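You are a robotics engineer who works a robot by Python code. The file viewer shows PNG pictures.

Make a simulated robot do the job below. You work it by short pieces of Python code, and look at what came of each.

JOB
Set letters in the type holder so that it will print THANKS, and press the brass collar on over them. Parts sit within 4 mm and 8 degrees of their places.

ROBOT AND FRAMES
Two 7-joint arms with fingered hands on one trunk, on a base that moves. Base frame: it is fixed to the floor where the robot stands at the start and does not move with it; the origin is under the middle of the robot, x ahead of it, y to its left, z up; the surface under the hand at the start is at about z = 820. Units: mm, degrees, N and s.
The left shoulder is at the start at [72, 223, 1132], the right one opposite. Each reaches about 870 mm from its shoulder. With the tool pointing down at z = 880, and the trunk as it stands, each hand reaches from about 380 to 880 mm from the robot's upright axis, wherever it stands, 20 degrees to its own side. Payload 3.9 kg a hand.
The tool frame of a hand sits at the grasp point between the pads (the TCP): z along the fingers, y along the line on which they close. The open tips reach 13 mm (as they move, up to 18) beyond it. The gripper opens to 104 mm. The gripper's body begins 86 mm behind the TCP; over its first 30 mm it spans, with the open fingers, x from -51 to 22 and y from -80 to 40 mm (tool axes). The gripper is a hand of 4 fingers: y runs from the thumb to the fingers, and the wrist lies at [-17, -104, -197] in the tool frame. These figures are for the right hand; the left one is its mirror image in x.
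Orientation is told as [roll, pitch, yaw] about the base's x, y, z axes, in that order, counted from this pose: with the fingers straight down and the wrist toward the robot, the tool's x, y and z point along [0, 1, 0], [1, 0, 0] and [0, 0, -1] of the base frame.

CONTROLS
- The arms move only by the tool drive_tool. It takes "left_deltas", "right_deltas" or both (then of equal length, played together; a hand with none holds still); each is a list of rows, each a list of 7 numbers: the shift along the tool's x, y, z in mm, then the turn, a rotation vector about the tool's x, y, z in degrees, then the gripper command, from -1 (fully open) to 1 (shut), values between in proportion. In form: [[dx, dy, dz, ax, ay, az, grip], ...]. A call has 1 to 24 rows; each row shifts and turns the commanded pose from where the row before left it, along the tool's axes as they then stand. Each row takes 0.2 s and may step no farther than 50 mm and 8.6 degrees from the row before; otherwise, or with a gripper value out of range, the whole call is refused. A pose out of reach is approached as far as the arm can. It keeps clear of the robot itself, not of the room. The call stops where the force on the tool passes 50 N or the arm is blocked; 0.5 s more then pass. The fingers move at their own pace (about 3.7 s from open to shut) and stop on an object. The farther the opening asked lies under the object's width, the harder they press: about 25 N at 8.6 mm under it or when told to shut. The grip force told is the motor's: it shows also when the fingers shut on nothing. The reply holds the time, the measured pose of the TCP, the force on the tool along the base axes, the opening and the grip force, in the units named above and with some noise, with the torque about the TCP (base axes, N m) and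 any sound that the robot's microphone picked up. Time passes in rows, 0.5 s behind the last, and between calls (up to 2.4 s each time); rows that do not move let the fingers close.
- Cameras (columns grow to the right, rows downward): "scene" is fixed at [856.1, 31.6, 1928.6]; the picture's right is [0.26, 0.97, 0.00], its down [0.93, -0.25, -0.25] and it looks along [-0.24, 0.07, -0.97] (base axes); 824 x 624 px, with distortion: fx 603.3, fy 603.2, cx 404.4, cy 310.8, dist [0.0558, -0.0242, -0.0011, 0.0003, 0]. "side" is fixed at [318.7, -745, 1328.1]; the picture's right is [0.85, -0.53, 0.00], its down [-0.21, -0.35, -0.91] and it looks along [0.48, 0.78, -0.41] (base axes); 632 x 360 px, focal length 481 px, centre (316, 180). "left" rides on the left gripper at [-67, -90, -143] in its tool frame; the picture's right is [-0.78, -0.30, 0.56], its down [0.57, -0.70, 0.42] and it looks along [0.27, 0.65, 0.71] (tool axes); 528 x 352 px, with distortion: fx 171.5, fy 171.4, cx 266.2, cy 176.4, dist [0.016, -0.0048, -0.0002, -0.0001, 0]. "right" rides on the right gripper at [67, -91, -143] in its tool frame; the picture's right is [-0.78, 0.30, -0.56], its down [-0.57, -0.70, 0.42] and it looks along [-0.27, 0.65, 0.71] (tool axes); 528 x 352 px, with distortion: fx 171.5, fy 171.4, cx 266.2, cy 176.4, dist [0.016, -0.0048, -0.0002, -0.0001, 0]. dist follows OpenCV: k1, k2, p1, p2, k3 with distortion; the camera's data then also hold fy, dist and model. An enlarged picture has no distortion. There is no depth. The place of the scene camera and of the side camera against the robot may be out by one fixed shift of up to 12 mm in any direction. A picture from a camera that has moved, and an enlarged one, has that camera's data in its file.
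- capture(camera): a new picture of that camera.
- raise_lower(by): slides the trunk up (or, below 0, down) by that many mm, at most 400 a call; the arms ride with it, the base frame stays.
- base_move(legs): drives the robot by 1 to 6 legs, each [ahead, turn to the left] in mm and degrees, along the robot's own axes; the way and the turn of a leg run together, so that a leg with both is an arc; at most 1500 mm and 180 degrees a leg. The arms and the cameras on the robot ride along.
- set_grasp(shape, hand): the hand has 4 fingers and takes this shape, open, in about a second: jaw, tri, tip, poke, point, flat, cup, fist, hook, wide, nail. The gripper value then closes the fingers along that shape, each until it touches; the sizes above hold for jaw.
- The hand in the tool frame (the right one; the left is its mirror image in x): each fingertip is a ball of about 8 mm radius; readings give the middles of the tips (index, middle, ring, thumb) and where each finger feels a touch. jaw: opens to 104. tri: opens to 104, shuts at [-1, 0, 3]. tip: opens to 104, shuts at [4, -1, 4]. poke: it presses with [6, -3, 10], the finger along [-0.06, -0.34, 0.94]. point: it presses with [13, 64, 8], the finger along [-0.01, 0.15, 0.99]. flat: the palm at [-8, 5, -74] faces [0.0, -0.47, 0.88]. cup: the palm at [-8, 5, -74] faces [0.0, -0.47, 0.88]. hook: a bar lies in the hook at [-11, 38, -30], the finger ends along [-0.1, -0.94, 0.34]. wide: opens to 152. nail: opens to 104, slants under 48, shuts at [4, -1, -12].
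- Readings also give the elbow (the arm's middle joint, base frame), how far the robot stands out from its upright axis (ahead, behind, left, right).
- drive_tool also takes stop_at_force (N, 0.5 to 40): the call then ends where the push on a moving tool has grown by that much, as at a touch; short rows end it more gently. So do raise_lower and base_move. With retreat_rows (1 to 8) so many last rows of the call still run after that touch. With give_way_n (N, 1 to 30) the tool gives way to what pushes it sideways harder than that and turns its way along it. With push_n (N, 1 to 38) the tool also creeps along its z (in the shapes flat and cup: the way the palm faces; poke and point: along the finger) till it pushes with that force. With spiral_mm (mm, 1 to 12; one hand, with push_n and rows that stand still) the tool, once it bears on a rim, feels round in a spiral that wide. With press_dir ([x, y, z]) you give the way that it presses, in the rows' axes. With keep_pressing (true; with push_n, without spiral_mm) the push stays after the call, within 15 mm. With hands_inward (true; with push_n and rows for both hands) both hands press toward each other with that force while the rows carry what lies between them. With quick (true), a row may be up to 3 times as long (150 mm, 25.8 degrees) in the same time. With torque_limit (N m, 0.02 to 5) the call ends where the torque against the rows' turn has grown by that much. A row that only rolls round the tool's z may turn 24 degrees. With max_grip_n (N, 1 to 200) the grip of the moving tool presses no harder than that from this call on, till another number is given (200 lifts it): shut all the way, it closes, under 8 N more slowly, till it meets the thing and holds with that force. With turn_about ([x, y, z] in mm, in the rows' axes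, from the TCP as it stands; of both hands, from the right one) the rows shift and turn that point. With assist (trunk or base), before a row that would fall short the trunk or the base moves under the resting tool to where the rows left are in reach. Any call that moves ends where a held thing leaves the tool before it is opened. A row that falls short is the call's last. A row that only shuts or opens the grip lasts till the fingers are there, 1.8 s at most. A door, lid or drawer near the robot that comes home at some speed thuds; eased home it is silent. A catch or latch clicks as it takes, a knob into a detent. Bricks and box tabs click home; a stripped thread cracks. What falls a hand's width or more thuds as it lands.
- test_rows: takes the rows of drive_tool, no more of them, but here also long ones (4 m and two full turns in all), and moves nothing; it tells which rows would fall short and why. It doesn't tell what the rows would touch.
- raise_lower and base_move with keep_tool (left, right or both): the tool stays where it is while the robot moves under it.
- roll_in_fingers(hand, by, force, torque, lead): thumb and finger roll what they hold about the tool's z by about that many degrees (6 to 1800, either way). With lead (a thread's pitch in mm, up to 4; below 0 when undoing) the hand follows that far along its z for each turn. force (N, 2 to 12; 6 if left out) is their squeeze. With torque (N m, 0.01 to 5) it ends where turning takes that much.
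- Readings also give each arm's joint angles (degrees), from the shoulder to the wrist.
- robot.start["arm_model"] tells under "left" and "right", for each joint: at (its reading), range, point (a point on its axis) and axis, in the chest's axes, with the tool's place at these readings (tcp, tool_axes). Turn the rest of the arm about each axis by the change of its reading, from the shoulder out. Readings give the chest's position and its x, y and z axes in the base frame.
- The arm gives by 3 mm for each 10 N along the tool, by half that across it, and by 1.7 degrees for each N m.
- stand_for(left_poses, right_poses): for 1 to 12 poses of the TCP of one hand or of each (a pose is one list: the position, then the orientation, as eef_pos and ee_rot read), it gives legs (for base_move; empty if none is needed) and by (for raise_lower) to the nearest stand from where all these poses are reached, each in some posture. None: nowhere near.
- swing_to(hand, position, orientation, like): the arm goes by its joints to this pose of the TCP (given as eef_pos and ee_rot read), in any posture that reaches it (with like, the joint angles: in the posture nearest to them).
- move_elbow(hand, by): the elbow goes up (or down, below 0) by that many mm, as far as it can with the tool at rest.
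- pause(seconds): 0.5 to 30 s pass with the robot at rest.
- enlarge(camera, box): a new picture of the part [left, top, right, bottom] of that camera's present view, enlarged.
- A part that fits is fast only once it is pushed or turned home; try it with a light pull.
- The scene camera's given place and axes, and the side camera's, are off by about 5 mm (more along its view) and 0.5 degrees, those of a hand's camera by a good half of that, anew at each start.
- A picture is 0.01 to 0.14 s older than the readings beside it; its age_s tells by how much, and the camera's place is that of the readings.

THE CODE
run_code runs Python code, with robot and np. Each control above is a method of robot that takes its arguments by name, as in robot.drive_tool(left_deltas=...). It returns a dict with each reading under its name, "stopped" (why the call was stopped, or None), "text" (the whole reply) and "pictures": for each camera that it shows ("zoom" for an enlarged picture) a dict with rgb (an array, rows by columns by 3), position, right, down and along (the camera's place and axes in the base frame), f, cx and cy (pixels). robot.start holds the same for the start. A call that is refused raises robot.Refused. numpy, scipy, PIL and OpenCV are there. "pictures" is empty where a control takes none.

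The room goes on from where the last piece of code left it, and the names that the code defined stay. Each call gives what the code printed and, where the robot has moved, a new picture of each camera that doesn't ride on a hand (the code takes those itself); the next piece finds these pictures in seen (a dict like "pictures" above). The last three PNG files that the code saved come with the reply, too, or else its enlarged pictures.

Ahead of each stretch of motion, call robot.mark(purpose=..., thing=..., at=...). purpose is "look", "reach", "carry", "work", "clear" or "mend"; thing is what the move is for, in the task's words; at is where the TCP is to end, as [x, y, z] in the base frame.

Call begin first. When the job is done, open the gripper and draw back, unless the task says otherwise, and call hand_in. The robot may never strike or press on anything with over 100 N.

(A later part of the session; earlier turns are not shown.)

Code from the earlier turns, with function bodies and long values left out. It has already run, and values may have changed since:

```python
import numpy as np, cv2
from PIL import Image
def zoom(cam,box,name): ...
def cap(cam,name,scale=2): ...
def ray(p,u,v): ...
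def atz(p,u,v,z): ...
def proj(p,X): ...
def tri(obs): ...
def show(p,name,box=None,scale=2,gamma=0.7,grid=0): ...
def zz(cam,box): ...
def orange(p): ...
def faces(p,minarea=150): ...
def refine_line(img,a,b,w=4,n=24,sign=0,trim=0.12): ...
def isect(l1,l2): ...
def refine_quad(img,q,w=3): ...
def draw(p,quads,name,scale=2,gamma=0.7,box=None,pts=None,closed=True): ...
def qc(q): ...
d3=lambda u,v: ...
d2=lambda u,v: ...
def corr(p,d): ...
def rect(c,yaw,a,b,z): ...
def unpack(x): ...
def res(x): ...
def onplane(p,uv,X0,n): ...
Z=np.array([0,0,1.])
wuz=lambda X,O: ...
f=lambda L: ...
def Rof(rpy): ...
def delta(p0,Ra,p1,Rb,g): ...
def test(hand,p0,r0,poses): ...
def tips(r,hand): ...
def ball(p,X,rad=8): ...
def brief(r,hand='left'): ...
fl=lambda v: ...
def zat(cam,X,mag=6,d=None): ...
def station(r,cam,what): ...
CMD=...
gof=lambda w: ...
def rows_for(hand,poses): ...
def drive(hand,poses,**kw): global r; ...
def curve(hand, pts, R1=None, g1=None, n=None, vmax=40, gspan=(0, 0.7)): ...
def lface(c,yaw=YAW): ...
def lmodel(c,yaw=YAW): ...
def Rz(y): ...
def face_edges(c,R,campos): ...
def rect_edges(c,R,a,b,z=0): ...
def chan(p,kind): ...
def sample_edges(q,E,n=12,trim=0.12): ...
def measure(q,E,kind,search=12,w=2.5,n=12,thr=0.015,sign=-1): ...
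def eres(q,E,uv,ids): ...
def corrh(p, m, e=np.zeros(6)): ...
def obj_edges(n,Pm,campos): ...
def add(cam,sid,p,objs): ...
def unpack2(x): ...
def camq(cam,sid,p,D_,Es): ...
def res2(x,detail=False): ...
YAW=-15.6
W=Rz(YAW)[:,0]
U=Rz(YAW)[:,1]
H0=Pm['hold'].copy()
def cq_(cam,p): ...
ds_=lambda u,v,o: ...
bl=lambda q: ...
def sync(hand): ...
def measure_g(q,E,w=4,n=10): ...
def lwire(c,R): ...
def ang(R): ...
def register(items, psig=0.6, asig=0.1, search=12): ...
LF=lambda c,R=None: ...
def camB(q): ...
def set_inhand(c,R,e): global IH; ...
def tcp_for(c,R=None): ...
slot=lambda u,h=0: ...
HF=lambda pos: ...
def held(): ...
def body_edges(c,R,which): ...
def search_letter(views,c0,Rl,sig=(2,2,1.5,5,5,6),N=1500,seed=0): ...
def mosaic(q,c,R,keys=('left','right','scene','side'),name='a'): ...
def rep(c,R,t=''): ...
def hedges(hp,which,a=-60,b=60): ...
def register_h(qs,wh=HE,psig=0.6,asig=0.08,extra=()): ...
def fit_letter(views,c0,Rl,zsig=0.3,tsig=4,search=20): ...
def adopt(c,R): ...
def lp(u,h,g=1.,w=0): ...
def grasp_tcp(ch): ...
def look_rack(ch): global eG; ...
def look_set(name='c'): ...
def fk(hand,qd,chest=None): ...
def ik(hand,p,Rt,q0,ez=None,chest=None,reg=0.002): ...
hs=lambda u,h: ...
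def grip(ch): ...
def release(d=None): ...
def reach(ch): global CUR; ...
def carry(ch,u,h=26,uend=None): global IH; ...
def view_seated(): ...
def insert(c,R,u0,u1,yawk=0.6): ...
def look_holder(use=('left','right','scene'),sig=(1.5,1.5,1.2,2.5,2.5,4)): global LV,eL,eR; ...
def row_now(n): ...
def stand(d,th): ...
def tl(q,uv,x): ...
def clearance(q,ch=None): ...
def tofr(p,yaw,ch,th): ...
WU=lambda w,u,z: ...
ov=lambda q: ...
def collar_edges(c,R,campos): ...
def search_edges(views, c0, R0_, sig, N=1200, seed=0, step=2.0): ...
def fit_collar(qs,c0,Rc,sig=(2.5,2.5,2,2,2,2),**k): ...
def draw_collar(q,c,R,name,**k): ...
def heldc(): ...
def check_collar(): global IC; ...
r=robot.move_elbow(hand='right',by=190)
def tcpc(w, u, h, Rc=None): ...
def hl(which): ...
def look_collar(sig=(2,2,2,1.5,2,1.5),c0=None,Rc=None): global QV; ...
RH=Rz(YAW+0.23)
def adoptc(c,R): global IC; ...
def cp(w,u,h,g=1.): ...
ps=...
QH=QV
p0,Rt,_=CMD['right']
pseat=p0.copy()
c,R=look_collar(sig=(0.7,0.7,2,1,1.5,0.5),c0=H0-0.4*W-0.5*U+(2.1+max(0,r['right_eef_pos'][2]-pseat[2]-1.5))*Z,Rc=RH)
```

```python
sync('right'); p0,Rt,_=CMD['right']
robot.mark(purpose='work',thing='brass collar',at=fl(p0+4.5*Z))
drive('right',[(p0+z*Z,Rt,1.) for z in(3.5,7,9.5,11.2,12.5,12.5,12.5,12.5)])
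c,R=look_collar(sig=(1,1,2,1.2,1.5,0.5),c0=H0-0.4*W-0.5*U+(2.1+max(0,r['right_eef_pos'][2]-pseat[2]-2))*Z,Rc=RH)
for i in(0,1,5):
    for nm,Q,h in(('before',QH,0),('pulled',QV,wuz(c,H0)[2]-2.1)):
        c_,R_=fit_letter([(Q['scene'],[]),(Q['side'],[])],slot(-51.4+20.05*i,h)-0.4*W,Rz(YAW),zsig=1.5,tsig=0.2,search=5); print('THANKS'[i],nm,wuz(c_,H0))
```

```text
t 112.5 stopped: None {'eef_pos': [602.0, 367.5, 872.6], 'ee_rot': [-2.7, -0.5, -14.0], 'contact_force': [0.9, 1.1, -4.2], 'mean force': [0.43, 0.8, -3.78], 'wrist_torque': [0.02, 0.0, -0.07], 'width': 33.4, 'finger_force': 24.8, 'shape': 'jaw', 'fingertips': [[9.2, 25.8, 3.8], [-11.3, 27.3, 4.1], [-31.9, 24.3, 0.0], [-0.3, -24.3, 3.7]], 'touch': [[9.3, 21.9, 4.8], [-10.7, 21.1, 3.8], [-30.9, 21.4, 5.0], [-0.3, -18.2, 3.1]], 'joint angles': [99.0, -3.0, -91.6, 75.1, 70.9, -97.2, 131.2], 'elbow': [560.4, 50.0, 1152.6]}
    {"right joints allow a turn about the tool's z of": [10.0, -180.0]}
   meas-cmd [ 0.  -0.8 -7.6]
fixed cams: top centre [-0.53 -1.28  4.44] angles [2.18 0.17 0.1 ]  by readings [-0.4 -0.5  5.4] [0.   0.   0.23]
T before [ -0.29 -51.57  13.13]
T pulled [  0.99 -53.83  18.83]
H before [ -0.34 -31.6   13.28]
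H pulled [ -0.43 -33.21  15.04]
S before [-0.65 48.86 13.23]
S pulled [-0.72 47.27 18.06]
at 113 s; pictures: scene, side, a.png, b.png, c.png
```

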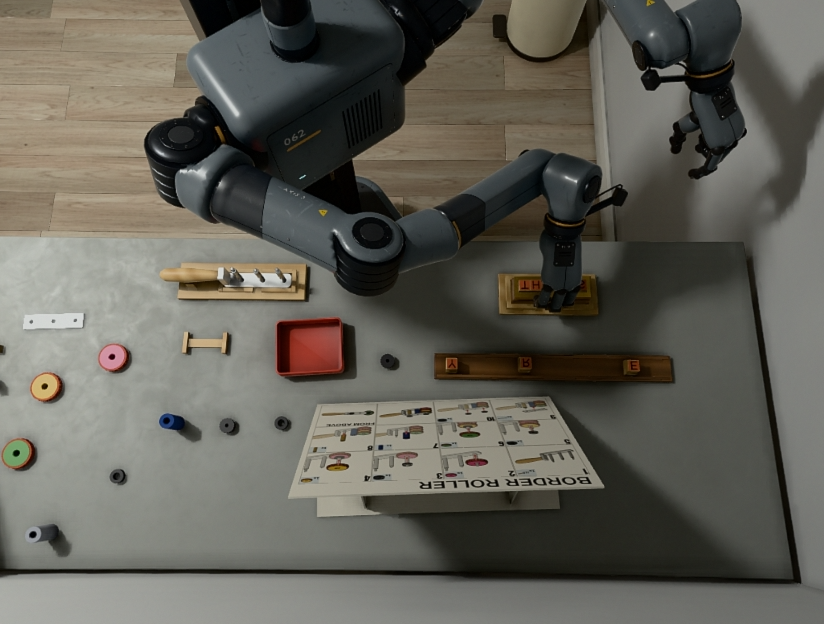

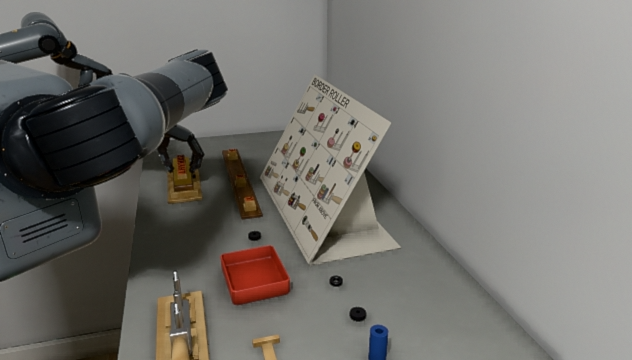

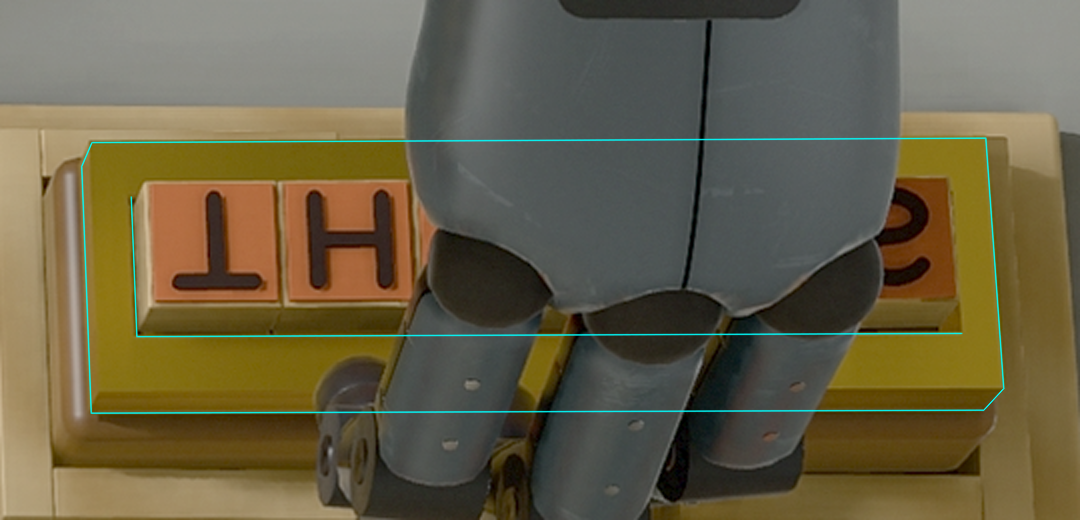

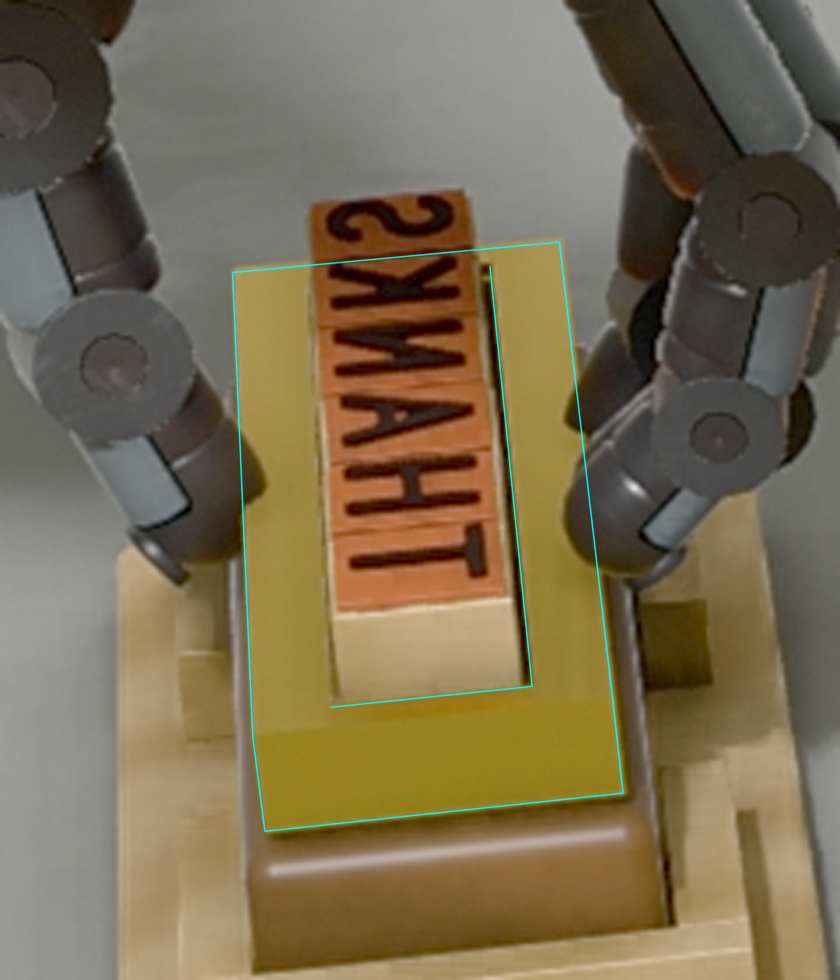

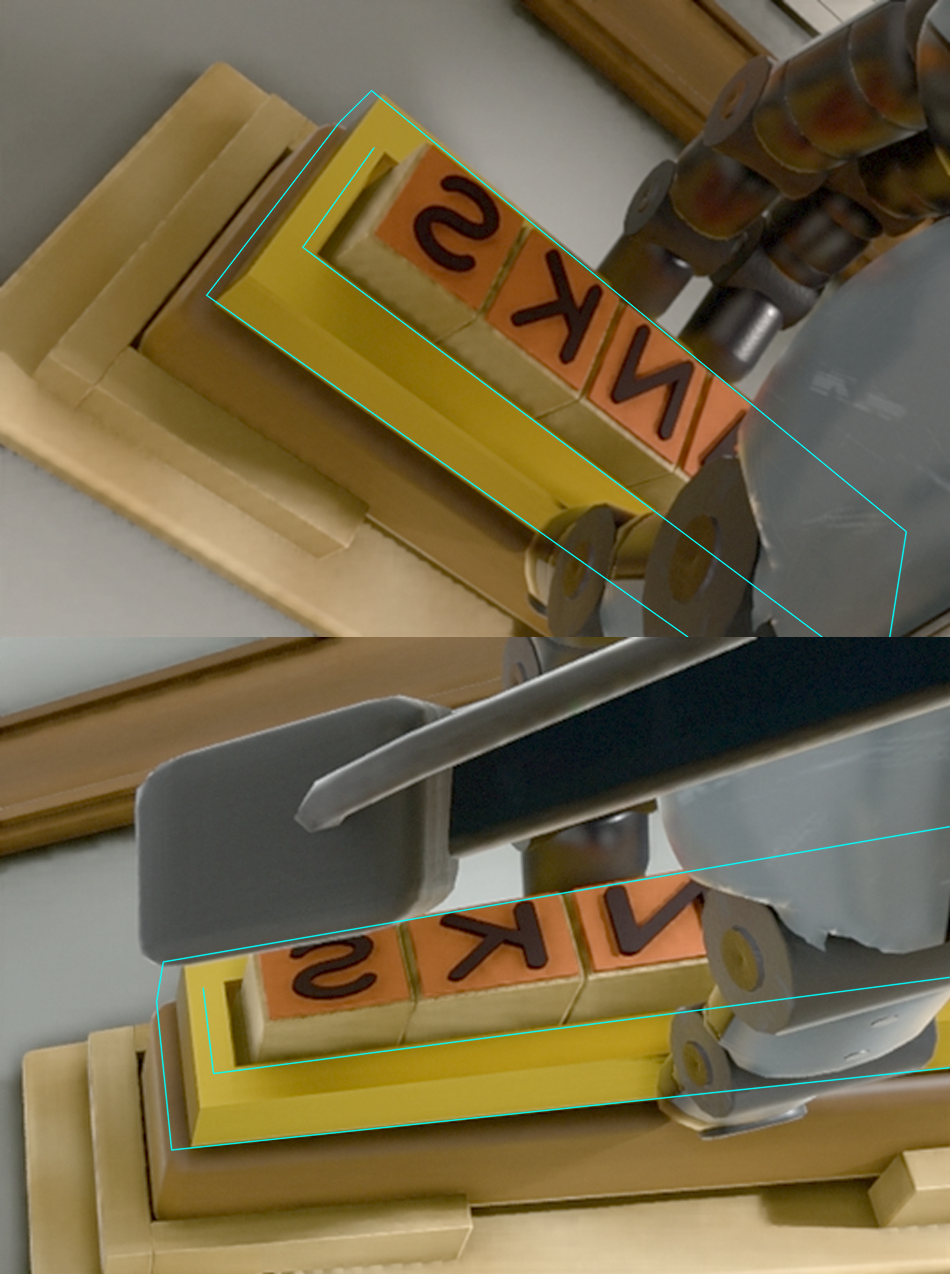

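```python
sync('right'); p0,Rt,_=CMD['right']; p1=p0-5.5*Z+0.5*U
robot.mark(purpose='work',thing='brass collar',at=fl(p0-3.5*Z))
drive('right',[(p0-2*Z,Rt,1.),(p0-4*Z+0.3*U,Rt,1.),(p1,Rt,1.)])
assert r['right_contact_force'][2]>-2
sync('right'); p0,Rt,_=CMD['right']; p2=p0+125*Z-130*U+10*W
robot.mark(purpose='clear',thing='brass collar',at=fl(p2))
drive('right',[(p0,Rt,gof(62))])
ps=curve('right',[p0+95*Z,p2],Rof([0,0,10]),gof(80),n=9)
t=robot.test_rows(right_deltas=rows_for('right',ps))['text']; print(t); assert t.startswith('every') and r['right_width']>50
drive('right',ps)
```

```text
t 113.5 stopped: None {'eef_pos': [602.7, 368.5, 870.5], 'ee_rot': [-2.8, -0.6, -13.9], 'contact_force': [-0.3, 2.4, 0.5], 'wrist_torque': [-0.11, -0.04, 0.0], 'width': 33.3, 'finger_force': 23.9, 'shape': 'jaw', 'fingertips': [[9.2, 25.8, 3.8], [-10.6, 25.7, 3.8], [-31.9, 24.3, 0.0], [-0.3, -24.3, 3.7]], 'touch': [[8.6, 20.8, 4.3], [-10.5, 20.4, 4.1], [-31.2, 20.1, 2.9], [-0.2, -18.2, 3.1]], 'joint angles': [98.6, -3.4, -91.9, 74.4, 70.6, -96.9, 131.0], 'elbow': [561.3, 49.1, 1149.2]}
    {"right joints allow a turn about the tool's z of": [10.0, -180.0]}
   meas-cmd [0.57 0.52 3.4 ]
t 114.8 stopped: None {'eef_pos': [601.9, 367.9, 869.7], 'ee_rot': [-2.7, -0.1, -14.0], 'contact_force': [0.7, 0.2, -0.1], 'mean force': [0.33, 1.16, 0.93], 'wrist_torque': [0.0, -0.03, 0.01], 'width': 60.2, 'finger_force': 0.1, 'shape': 'jaw', 'fingertips': [[10.2, 39.4, 4.9], [-11.1, 39.2, 4.2], [-33.0, 38.9, -0.5], [0.0, -39.6, 2.6]], 'joint angles': [98.4, -3.1, -91.8, 74.7, 70.7, -96.7, 130.9], 'elbow': [563.8, 48.9, 1152.4]}
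    {"right joints allow a turn about the tool's z of": [10.0, -180.0]}
   meas-cmd [-0.8 -0.6 -0.8]
every row is in reach
right fingertips at the last pose, as now bent (base frame): [[614.0, 256.0, 989.0], [618.0, 236.0, 989.0], [622.0, 214.0, 993.0], [538.0, 233.0, 991.0]]
t 117.0 stopped: None {'eef_pos': [578.2, 239.2, 992.7], 'ee_rot': [0.3, 0.2, 9.8], 'contact_force': [-0.1, -0.5, 0.3], 'wrist_torque': [0.0, 0.0, 0.01], 'width': 79.1, 'finger_force': 0.1, 'shape': 'jaw', 'fingertips': [[11.1, 47.2, 4.2], [-11.2, 48.1, 4.1], [-34.2, 47.7, 0.5], [0.9, -48.8, 2.7]], 'joint angles': [101.3, 34.9, -81.3, 126.8, 68.5, -96.7, 122.8], 'elbow': [638.5, -105.2, 1226.5]}
    {"right joints allow a turn about the tool's z of": [70.0, -270.0]}
   meas-cmd [ 0.83 -1.4  -2.8 ]
at 117 s; pictures: scene, side
```

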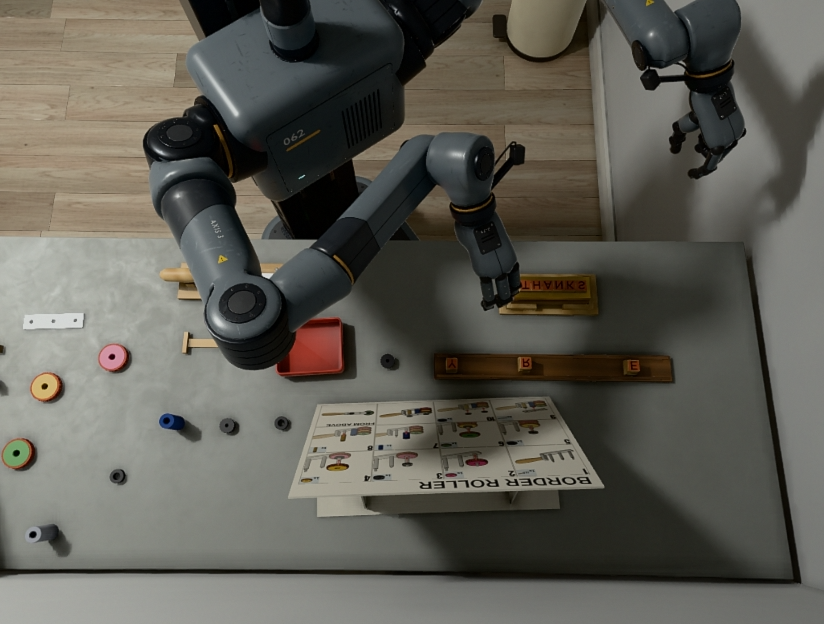

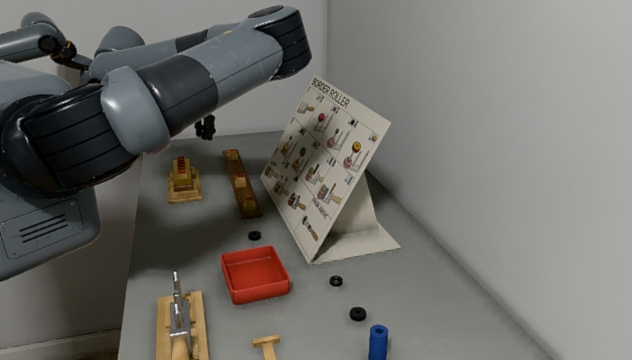

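```python
c,R=look_collar(sig=(0.7,0.7,1.5,1,1.5,0.5),c0=H0-0.4*W-0.5*U+2.1*Z,Rc=RH)
for i in range(6):
    c_,R_=fit_letter([(QV['scene'],[]),(QV['side'],[])],slot(-51.5+20.07*i)-0.4*W,Rz(YAW),zsig=1,tsig=0.2,search=2); print('THANKS'[i],wuz(c_,H0),ang(R_)[2].round(1))
a=show(QV['scene'],'a',box=[140,190,680,430],scale=2,gamma=0.6); Image.fromarray(np.vstack([a,a[::-1]])).save('a.png')
show(zat('left',H0,3),'b',scale=2,gamma=0.6)
now=robot.capture(camera='scene')['pictures']['scene']['rgb']; st0=robot.start['pictures']['scene']['rgb']
show(((now.astype(float)+st0)/2).astype(np.uint8),'c',box=[0,230,824,600],scale=1.7,gamma=0.8);
```

```text
fixed cams: top centre [-0.46 -0.57  2.28] angles [ 0.46 -0.45 -0.03]  by readings [-0.4 -0.5  2.1] [0.   0.   0.23]
T [ -0.62 -51.42  13.15] 0.2
H [ -0.62 -31.67  13.51] 0.6
A [ -0.63 -11.5   12.87] 0.2
N [-0.84  8.34 13.89] 0.2
K [-0.94 28.53 13.31] 0.1
S [-0.78 48.83 13.36] 0.9
at 117 s; pictures: a.png, b.png, c.png
```

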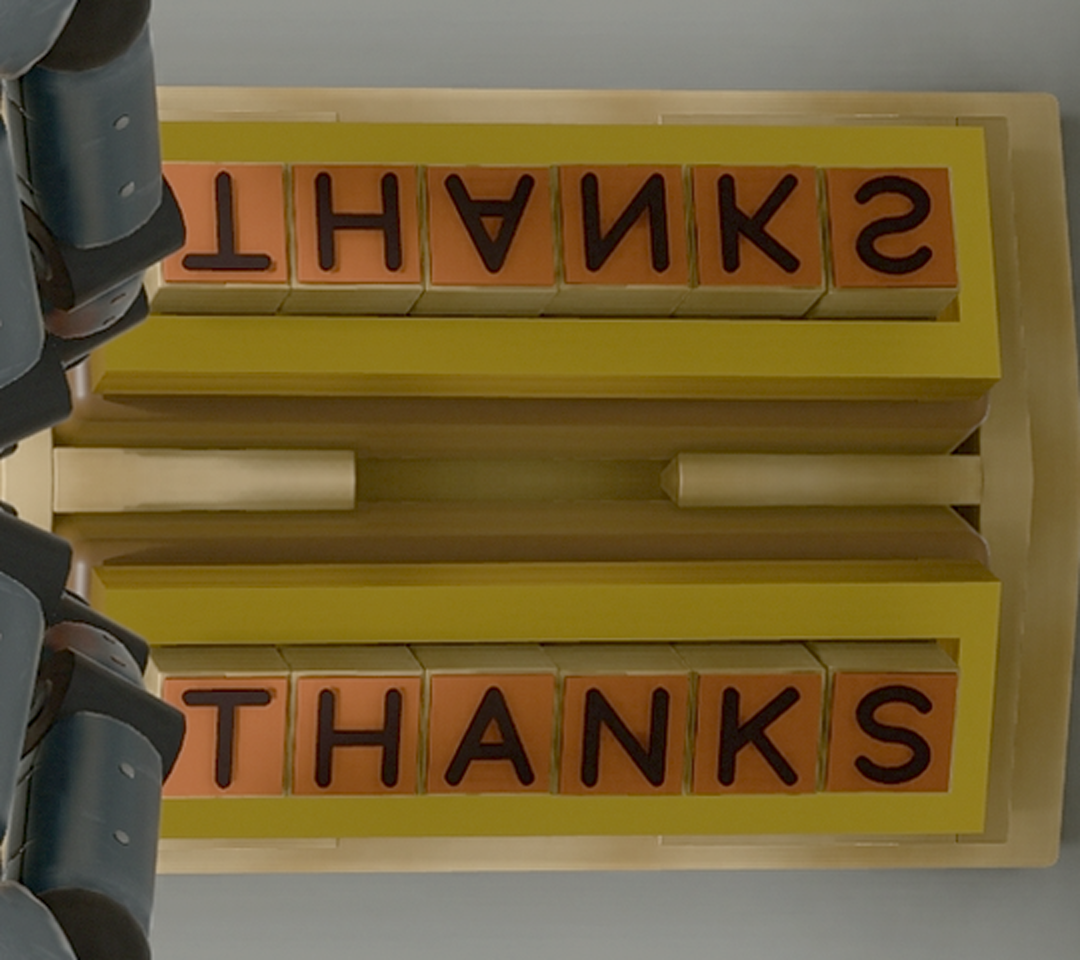

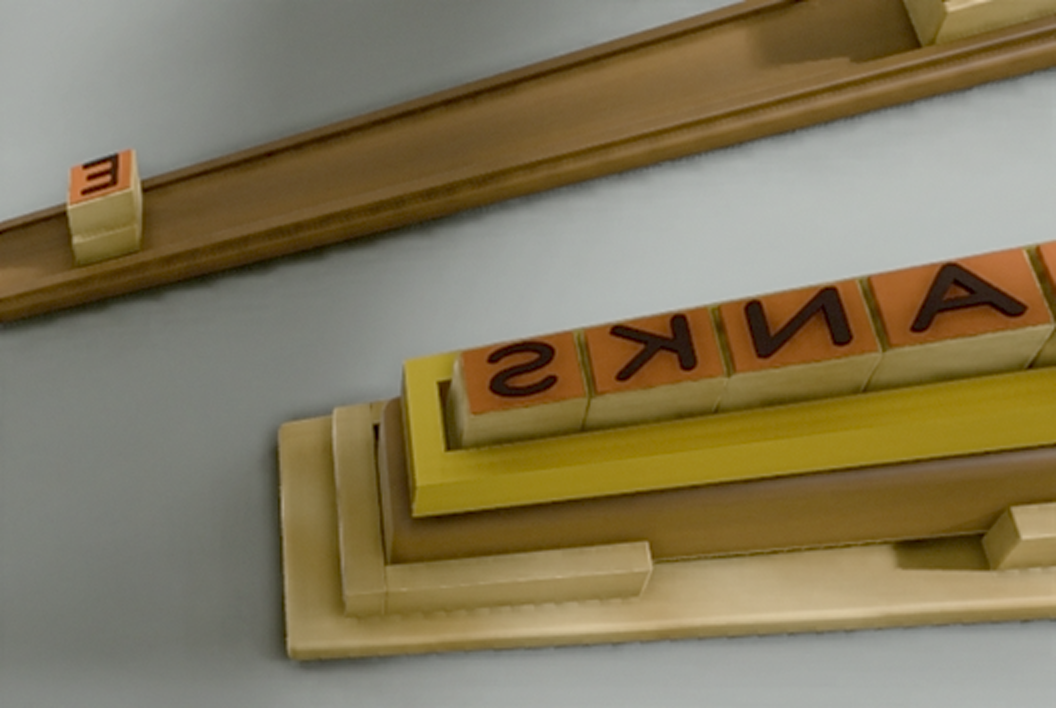

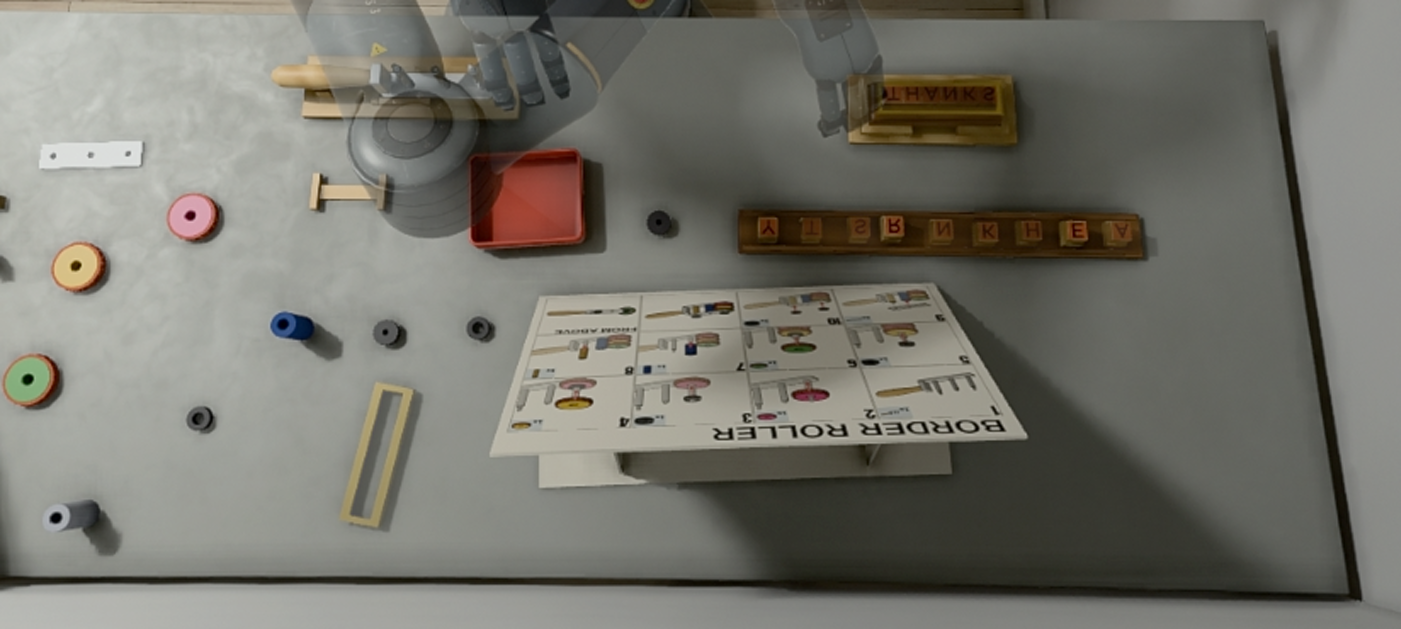

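Request:
hand_in()

```text
Handed in.
```

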